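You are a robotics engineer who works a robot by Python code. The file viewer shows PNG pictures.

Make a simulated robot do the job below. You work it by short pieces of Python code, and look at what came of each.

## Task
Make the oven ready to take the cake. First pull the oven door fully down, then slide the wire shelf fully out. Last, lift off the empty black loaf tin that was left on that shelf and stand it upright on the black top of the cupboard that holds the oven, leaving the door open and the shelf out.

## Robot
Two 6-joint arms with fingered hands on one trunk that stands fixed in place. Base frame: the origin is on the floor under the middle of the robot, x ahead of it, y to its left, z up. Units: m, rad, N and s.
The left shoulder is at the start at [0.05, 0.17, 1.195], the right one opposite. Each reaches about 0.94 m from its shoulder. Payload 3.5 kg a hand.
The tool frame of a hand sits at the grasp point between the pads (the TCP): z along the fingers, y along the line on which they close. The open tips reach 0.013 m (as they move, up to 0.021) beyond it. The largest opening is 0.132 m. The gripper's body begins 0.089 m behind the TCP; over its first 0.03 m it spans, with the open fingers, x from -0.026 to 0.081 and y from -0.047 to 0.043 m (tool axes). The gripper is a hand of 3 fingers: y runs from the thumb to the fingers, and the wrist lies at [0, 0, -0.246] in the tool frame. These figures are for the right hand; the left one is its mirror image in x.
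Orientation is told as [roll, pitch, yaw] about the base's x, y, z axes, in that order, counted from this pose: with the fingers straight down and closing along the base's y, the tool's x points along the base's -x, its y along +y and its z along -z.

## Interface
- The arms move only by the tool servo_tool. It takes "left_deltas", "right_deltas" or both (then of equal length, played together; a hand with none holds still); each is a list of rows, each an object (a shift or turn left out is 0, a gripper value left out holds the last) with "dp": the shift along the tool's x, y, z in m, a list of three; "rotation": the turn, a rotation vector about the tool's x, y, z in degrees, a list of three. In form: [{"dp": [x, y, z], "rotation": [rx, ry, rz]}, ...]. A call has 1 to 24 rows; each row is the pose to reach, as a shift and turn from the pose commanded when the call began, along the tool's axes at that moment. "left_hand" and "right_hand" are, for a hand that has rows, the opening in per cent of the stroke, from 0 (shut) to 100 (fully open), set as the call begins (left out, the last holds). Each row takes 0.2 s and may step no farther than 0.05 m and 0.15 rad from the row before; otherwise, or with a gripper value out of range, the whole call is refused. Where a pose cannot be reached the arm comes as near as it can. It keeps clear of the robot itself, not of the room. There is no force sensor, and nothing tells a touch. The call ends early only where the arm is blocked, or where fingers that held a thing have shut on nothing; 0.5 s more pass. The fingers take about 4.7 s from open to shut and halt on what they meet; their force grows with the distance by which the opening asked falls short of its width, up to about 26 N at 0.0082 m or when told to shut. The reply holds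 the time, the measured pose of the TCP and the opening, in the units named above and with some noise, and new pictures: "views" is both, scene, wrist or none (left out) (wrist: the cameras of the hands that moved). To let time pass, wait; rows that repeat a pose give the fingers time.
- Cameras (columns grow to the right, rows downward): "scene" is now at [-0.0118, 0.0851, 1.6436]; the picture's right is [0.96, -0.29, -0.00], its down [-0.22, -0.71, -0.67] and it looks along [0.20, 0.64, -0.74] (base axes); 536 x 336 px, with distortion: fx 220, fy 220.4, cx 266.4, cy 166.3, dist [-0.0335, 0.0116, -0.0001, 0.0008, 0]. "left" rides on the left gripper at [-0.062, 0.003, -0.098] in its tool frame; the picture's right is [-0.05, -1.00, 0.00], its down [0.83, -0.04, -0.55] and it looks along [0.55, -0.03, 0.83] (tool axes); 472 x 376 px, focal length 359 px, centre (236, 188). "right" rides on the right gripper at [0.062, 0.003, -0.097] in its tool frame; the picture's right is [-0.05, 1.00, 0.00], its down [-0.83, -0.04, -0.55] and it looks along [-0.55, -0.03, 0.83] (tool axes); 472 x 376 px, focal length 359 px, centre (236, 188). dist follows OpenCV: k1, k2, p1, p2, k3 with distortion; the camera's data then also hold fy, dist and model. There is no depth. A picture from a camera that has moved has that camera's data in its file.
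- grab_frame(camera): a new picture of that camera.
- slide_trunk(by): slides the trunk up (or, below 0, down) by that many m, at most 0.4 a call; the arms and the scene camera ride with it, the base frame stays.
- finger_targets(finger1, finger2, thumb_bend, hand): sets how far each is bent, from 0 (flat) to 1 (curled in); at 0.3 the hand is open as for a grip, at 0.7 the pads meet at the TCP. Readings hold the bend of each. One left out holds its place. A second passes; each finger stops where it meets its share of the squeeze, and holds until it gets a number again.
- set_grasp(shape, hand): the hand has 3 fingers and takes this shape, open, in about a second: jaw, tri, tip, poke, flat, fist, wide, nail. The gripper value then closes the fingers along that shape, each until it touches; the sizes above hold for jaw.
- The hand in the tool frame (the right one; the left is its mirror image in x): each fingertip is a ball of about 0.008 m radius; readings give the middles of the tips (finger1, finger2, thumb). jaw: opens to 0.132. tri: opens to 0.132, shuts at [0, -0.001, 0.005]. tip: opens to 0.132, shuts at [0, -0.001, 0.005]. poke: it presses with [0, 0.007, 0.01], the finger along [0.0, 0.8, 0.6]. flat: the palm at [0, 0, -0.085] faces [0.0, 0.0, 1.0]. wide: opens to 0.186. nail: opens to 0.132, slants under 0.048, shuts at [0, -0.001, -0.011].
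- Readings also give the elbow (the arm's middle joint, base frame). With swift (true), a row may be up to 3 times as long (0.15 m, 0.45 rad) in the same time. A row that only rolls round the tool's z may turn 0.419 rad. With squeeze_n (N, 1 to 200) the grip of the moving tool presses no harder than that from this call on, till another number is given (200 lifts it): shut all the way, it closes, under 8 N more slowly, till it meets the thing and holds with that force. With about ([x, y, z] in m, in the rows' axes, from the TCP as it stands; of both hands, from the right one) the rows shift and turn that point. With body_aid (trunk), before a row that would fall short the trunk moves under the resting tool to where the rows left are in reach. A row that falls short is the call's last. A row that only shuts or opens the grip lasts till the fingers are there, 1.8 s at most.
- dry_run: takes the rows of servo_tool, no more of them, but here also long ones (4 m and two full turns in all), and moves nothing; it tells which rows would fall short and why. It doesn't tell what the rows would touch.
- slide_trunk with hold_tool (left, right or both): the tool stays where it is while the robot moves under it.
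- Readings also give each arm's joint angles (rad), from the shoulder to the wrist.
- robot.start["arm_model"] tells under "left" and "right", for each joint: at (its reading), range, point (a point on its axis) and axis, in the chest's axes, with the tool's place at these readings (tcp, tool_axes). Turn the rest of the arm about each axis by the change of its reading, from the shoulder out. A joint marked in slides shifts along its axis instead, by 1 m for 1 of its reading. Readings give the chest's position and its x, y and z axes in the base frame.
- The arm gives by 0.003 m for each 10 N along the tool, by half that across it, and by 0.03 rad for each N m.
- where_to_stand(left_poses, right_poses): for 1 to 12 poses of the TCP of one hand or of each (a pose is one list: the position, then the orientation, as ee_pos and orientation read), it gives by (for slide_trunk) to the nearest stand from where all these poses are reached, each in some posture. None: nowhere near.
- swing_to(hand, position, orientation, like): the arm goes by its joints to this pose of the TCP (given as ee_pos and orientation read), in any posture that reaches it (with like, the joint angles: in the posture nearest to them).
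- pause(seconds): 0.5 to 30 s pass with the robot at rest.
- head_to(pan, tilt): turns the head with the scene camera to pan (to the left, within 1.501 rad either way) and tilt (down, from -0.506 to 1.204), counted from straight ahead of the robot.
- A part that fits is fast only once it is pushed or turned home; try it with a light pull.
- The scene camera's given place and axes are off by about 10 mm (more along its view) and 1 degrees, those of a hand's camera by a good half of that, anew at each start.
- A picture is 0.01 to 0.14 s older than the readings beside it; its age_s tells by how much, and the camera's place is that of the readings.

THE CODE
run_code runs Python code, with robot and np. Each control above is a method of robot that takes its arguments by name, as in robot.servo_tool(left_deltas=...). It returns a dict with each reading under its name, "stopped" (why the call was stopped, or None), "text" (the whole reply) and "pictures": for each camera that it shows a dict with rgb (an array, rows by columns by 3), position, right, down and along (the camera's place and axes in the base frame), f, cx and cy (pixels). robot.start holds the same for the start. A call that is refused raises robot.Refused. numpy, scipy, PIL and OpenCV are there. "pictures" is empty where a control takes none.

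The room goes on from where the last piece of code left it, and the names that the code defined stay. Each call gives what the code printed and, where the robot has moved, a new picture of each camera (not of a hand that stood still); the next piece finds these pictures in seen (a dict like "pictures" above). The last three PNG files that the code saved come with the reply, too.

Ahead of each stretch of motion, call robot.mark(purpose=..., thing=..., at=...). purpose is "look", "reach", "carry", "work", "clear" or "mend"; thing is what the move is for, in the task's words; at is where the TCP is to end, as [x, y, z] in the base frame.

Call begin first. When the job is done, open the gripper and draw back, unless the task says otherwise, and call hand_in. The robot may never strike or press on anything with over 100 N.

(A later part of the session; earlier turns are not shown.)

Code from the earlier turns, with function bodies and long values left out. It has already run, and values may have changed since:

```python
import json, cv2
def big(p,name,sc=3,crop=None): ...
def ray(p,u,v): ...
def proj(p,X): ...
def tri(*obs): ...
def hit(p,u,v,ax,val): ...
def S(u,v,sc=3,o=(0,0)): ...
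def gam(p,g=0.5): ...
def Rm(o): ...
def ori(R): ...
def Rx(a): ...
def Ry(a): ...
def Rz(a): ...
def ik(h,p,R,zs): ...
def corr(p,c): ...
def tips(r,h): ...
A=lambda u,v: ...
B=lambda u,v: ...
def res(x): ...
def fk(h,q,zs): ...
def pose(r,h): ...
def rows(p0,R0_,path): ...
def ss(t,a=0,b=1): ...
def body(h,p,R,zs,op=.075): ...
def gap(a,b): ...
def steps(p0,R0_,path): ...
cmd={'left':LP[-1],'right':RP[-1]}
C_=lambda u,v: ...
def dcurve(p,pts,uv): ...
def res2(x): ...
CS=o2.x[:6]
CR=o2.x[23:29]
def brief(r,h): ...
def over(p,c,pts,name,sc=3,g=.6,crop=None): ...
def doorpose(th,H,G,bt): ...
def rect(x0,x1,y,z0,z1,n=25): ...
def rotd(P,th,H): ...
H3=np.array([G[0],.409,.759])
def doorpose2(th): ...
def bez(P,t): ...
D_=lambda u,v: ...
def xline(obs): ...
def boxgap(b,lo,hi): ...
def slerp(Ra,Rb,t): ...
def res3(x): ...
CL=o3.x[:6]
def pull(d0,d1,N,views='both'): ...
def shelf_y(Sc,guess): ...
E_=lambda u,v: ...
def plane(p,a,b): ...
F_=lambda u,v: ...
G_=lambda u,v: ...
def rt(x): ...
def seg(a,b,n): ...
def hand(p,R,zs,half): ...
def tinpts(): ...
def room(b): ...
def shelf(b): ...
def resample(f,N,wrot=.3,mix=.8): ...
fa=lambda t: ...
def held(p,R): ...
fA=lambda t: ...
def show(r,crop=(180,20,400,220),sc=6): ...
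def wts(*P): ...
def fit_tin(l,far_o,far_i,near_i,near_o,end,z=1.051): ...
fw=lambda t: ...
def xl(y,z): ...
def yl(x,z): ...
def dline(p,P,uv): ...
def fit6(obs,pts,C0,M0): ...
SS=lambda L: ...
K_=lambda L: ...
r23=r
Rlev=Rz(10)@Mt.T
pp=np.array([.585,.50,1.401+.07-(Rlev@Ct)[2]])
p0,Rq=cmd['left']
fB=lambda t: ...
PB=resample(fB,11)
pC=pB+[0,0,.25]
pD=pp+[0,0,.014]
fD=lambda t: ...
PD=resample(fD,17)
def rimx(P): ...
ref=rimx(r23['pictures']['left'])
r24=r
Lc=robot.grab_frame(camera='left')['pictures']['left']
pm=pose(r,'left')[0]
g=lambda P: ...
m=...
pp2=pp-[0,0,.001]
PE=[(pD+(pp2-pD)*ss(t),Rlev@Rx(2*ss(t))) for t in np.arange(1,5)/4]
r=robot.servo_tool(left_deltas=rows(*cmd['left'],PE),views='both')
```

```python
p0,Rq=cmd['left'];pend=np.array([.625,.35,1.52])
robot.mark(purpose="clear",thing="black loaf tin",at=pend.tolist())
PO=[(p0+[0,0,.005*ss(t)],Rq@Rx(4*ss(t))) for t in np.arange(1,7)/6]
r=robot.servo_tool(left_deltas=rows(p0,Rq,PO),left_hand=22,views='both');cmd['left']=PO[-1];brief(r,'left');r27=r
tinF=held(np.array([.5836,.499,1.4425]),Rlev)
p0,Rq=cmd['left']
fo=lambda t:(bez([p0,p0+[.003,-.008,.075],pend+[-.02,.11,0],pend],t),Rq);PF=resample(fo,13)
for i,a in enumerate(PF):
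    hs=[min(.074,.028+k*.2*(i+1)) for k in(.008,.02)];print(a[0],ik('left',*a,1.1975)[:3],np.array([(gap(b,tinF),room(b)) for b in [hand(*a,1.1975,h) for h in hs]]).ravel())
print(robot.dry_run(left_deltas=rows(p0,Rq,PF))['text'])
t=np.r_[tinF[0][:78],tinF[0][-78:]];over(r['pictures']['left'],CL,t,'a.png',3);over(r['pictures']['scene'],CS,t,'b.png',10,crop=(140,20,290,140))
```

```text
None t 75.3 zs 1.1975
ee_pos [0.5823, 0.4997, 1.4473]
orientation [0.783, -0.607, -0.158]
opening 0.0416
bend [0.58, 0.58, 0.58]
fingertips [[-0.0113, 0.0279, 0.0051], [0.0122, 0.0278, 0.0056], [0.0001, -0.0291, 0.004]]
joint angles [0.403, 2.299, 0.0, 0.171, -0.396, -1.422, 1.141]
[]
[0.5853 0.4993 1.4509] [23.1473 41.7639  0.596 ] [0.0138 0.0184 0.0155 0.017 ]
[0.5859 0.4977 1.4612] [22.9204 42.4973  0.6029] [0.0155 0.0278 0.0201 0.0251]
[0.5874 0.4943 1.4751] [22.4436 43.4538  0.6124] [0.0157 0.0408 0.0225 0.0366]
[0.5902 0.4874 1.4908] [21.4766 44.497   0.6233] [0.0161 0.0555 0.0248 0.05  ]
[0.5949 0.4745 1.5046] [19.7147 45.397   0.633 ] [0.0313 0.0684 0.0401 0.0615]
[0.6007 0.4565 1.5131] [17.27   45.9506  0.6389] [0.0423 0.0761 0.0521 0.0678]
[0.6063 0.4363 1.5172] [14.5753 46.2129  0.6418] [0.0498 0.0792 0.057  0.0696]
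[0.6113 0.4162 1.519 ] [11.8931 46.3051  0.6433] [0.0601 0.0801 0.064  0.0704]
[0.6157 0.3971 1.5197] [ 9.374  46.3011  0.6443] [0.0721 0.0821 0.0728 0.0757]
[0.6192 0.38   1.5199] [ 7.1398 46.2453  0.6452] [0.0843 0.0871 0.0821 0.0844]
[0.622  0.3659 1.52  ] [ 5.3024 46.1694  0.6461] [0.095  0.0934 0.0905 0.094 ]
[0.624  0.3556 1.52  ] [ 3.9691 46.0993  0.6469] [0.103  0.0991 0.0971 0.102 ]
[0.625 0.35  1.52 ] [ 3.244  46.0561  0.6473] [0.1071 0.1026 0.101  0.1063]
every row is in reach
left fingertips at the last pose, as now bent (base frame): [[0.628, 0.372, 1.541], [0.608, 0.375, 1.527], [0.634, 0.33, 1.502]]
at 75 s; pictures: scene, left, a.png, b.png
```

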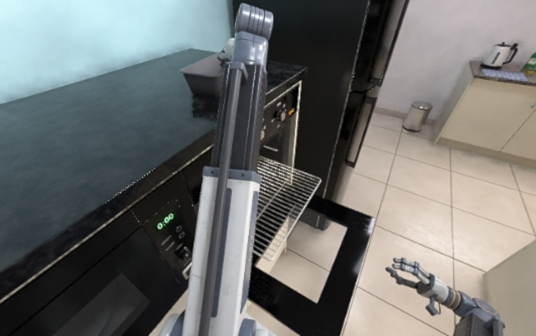

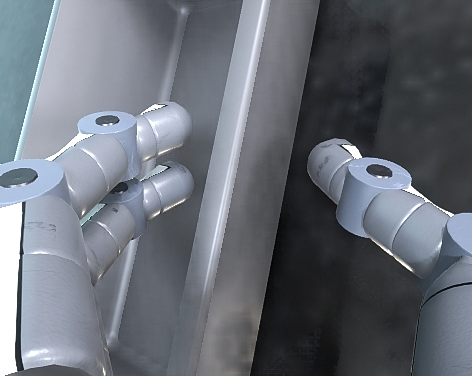

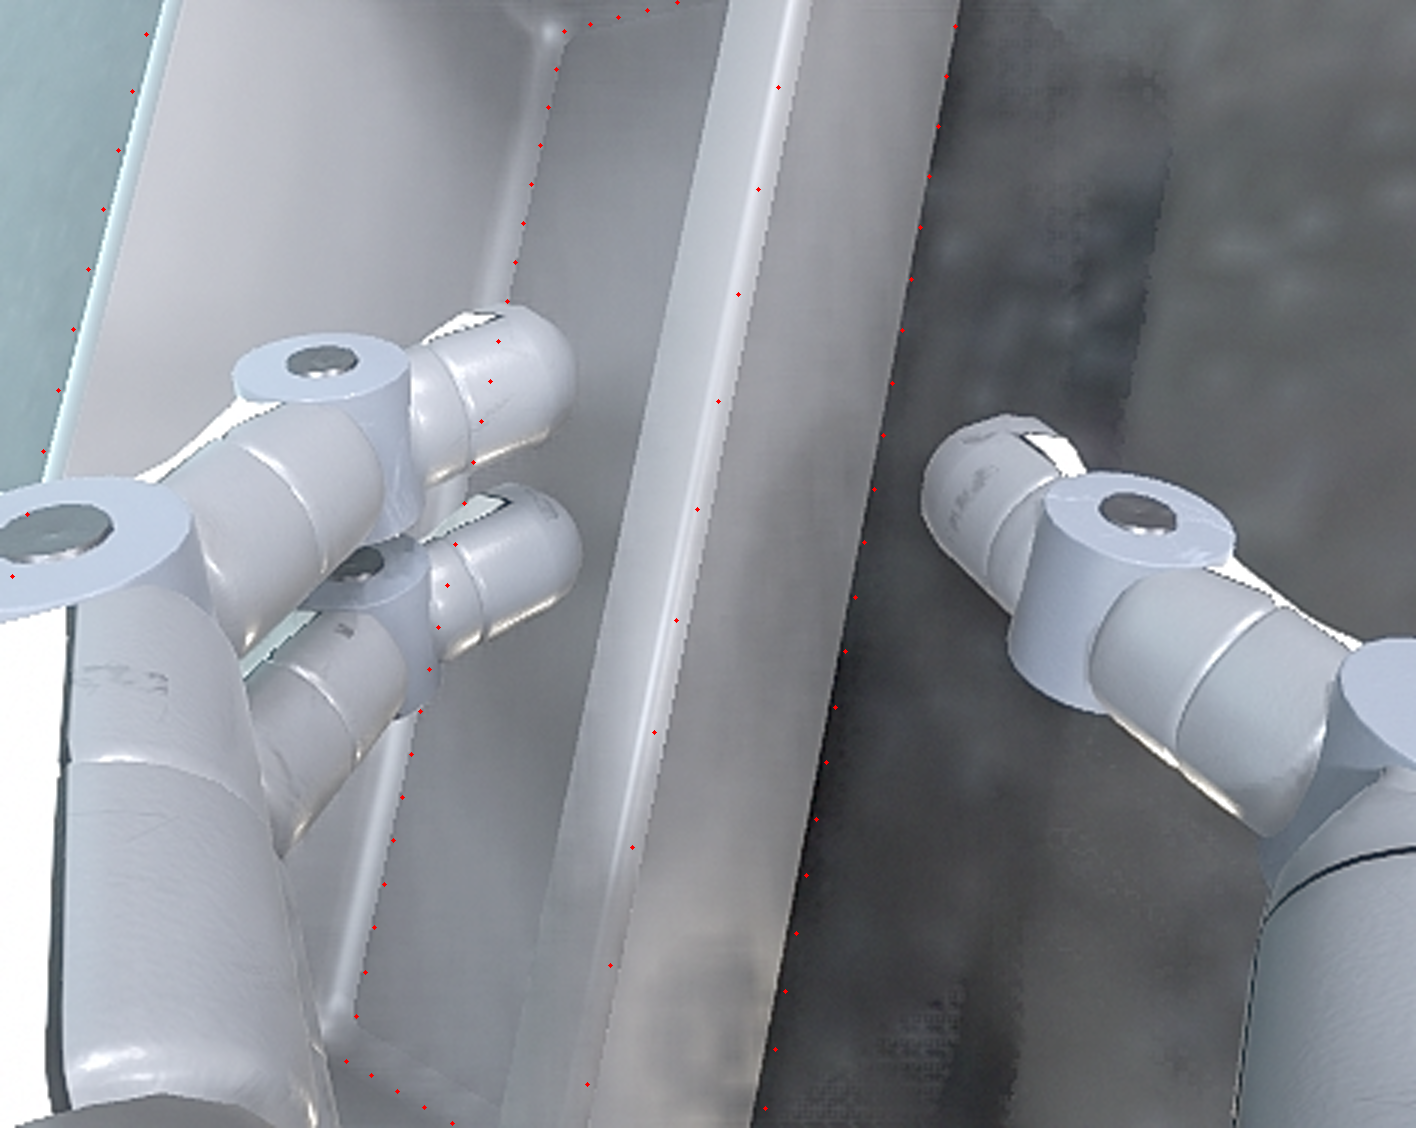

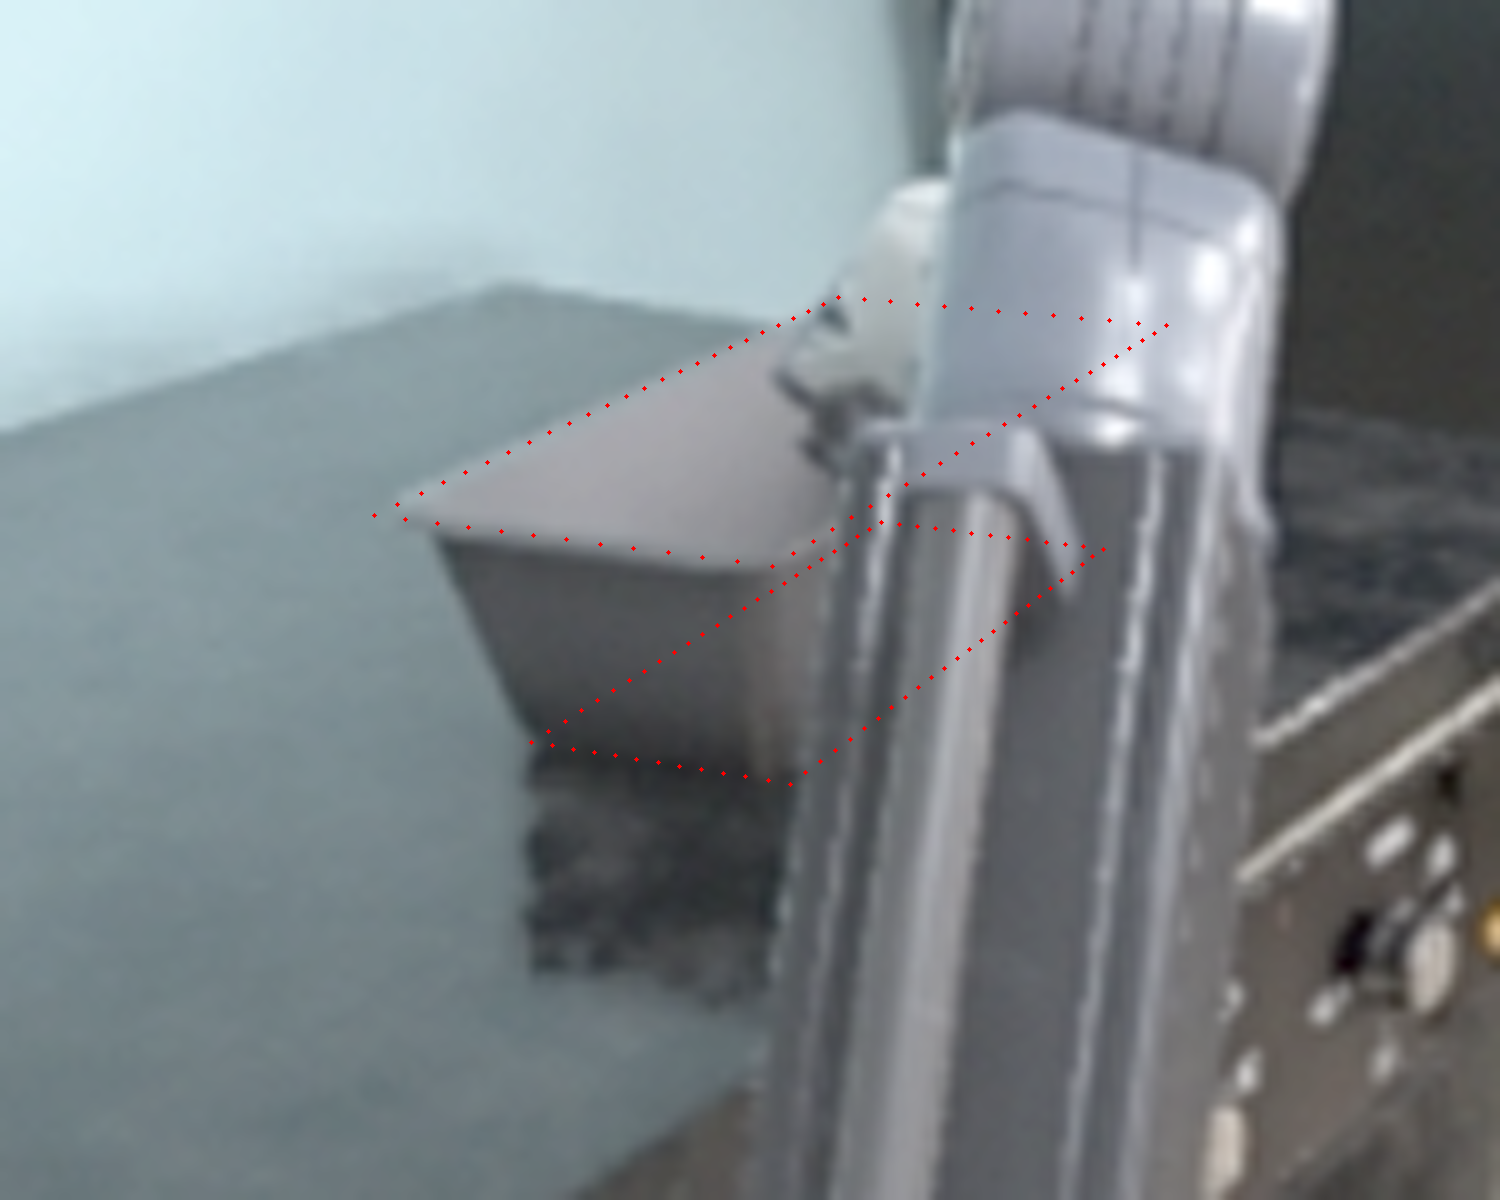

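```python
pend=np.array([.635,.30,1.515])
robot.mark(purpose="clear",thing="black loaf tin",at=pend.tolist())
fo=lambda t:(bez([p0,p0+[.003,-.008,.08],pend+[-.025,.15,0],pend],t),Rq);PF=resample(fo,14)
g=min(min(gap(b,tinF),room(b)) for i,a in enumerate(PF) for b in [hand(*a,1.1975,min(.074,.028+k*.2*(i+1))) for k in(.008,.02)]);print(g)
d=robot.dry_run(left_deltas=rows(p0,Rq,PF))['text'];assert 'every row is in reach' in d and g>.01,d
r=robot.servo_tool(left_deltas=rows(p0,Rq,PF),left_hand=70,views='both');cmd['left']=PF[-1];brief(r,'left');r28=r
Sf=r['pictures']['scene'];Rf=robot.grab_frame(camera='right')['pictures']['right']
SH=np.c_[np.linspace(.335,.75,25),np.full(25,.219),np.full(25,.9816)]
over(Sf,CS,np.r_[t[::2],SH,rotd(rect(.2445,.839,.422,.744,1.221),87.4,H3)],'b.png',6,crop=(150,20,400,336-0))
over(Rf,CR,np.r_[SH,rotd(rect(.2445,.839,.422,.744,1.221),87.4,H3)],'a.png',3)
```

```text
0.013977429984897123
None t 79.3 zs 1.1975
ee_pos [0.6335, 0.3, 1.5146]
orientation [0.784, -0.604, -0.158]
opening 0.1298
bend [0.31, 0.3, 0.3]
fingertips [[-0.0123, 0.0726, 0.0043], [0.0122, 0.0737, 0.005], [0.0008, -0.074, 0.0039]]
joint angles [-0.058, 2.361, 0.0, 0.23, -0.726, -1.653, 1.391]
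[]
at 79 s; pictures: scene, left, b.png, a.png
```

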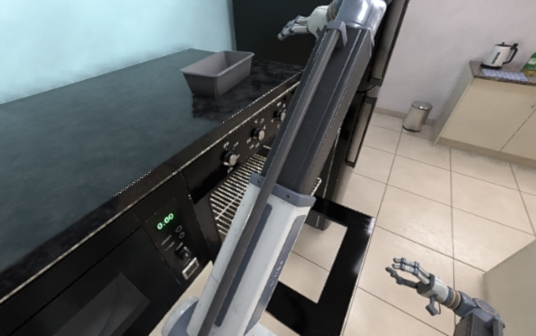

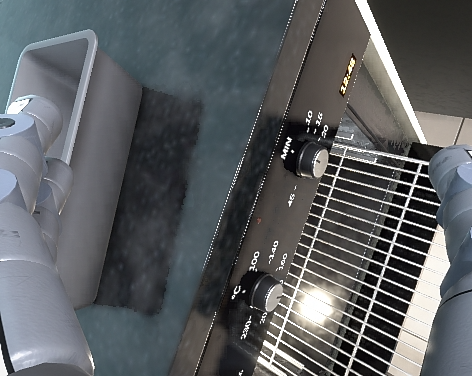

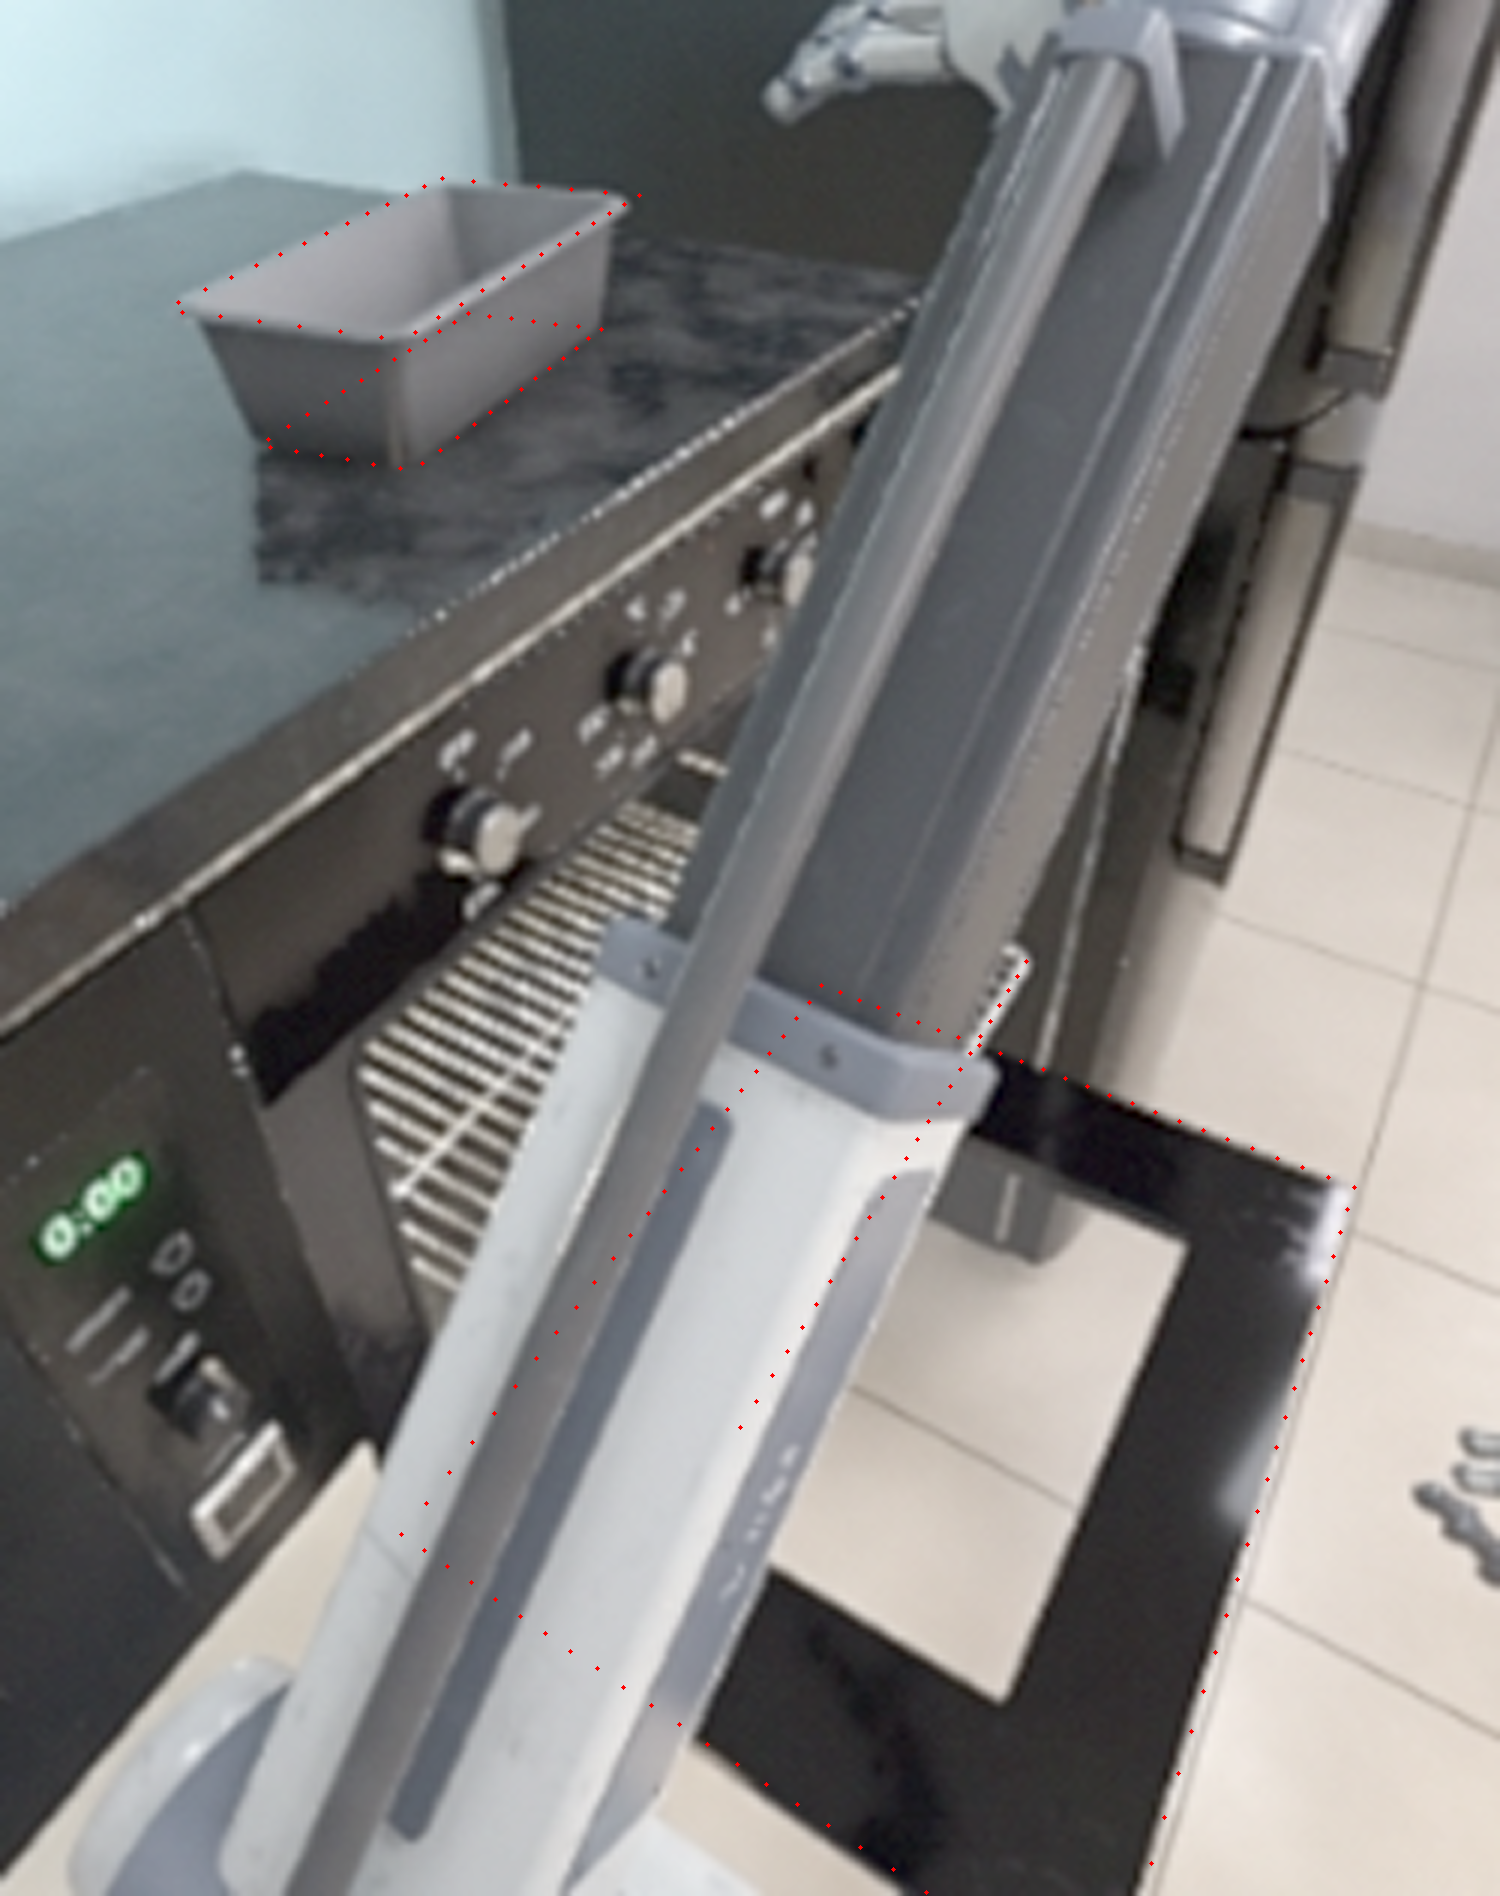

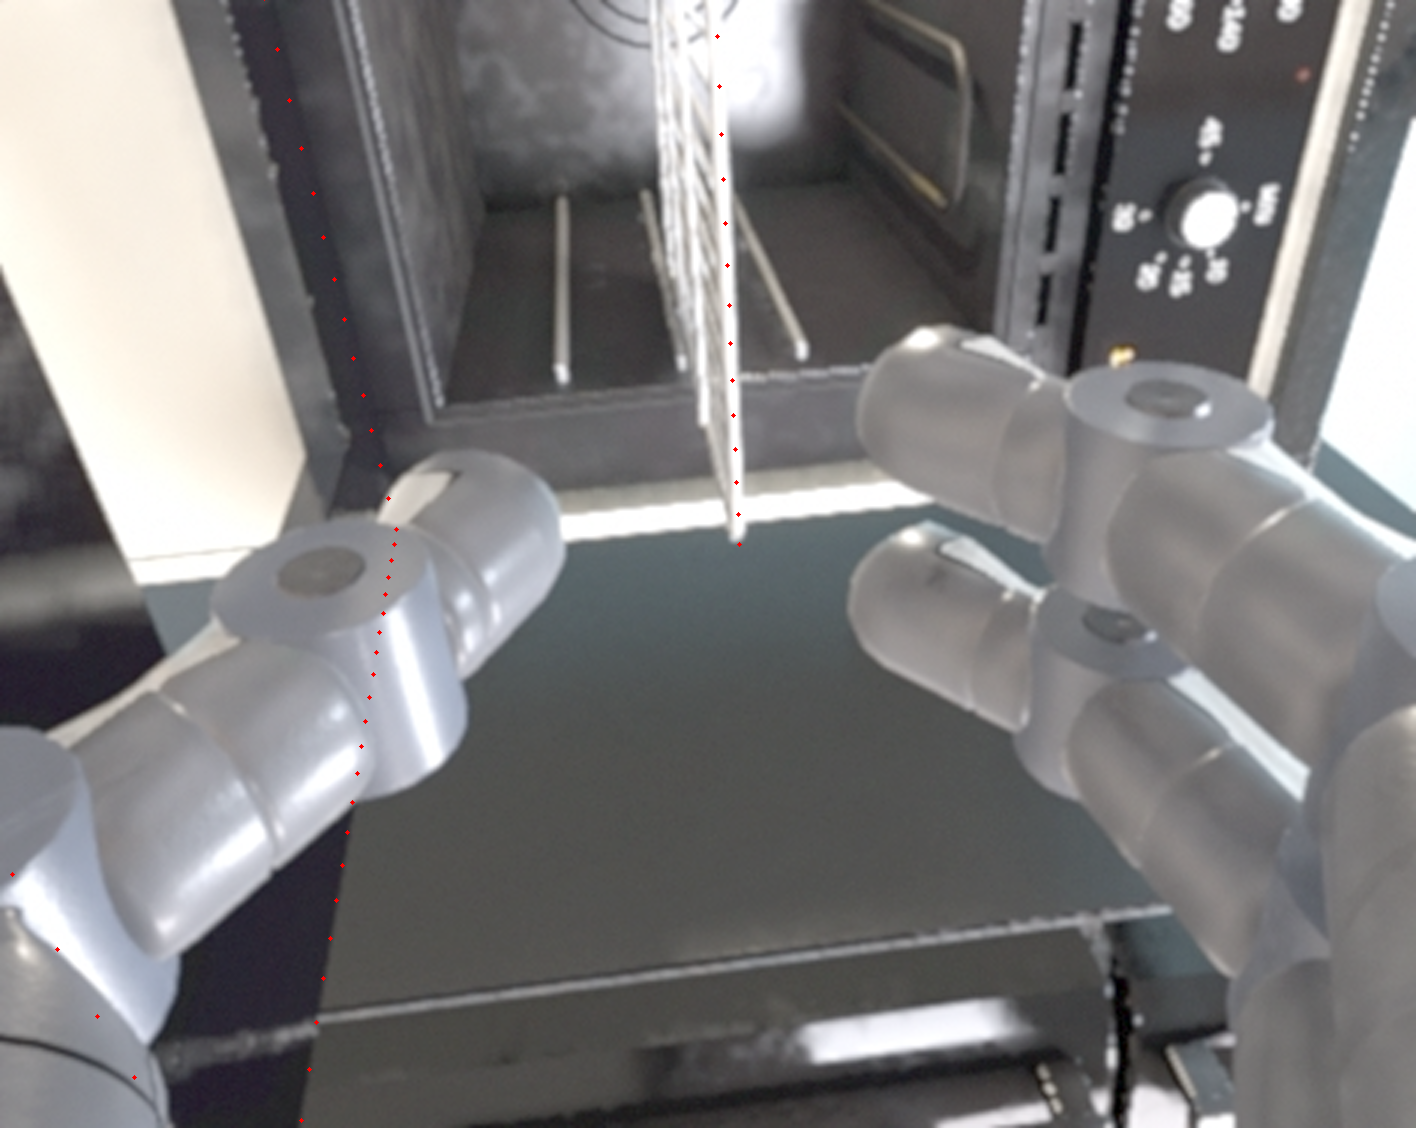

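Request:
hand_in()

```text
Handed in.
```

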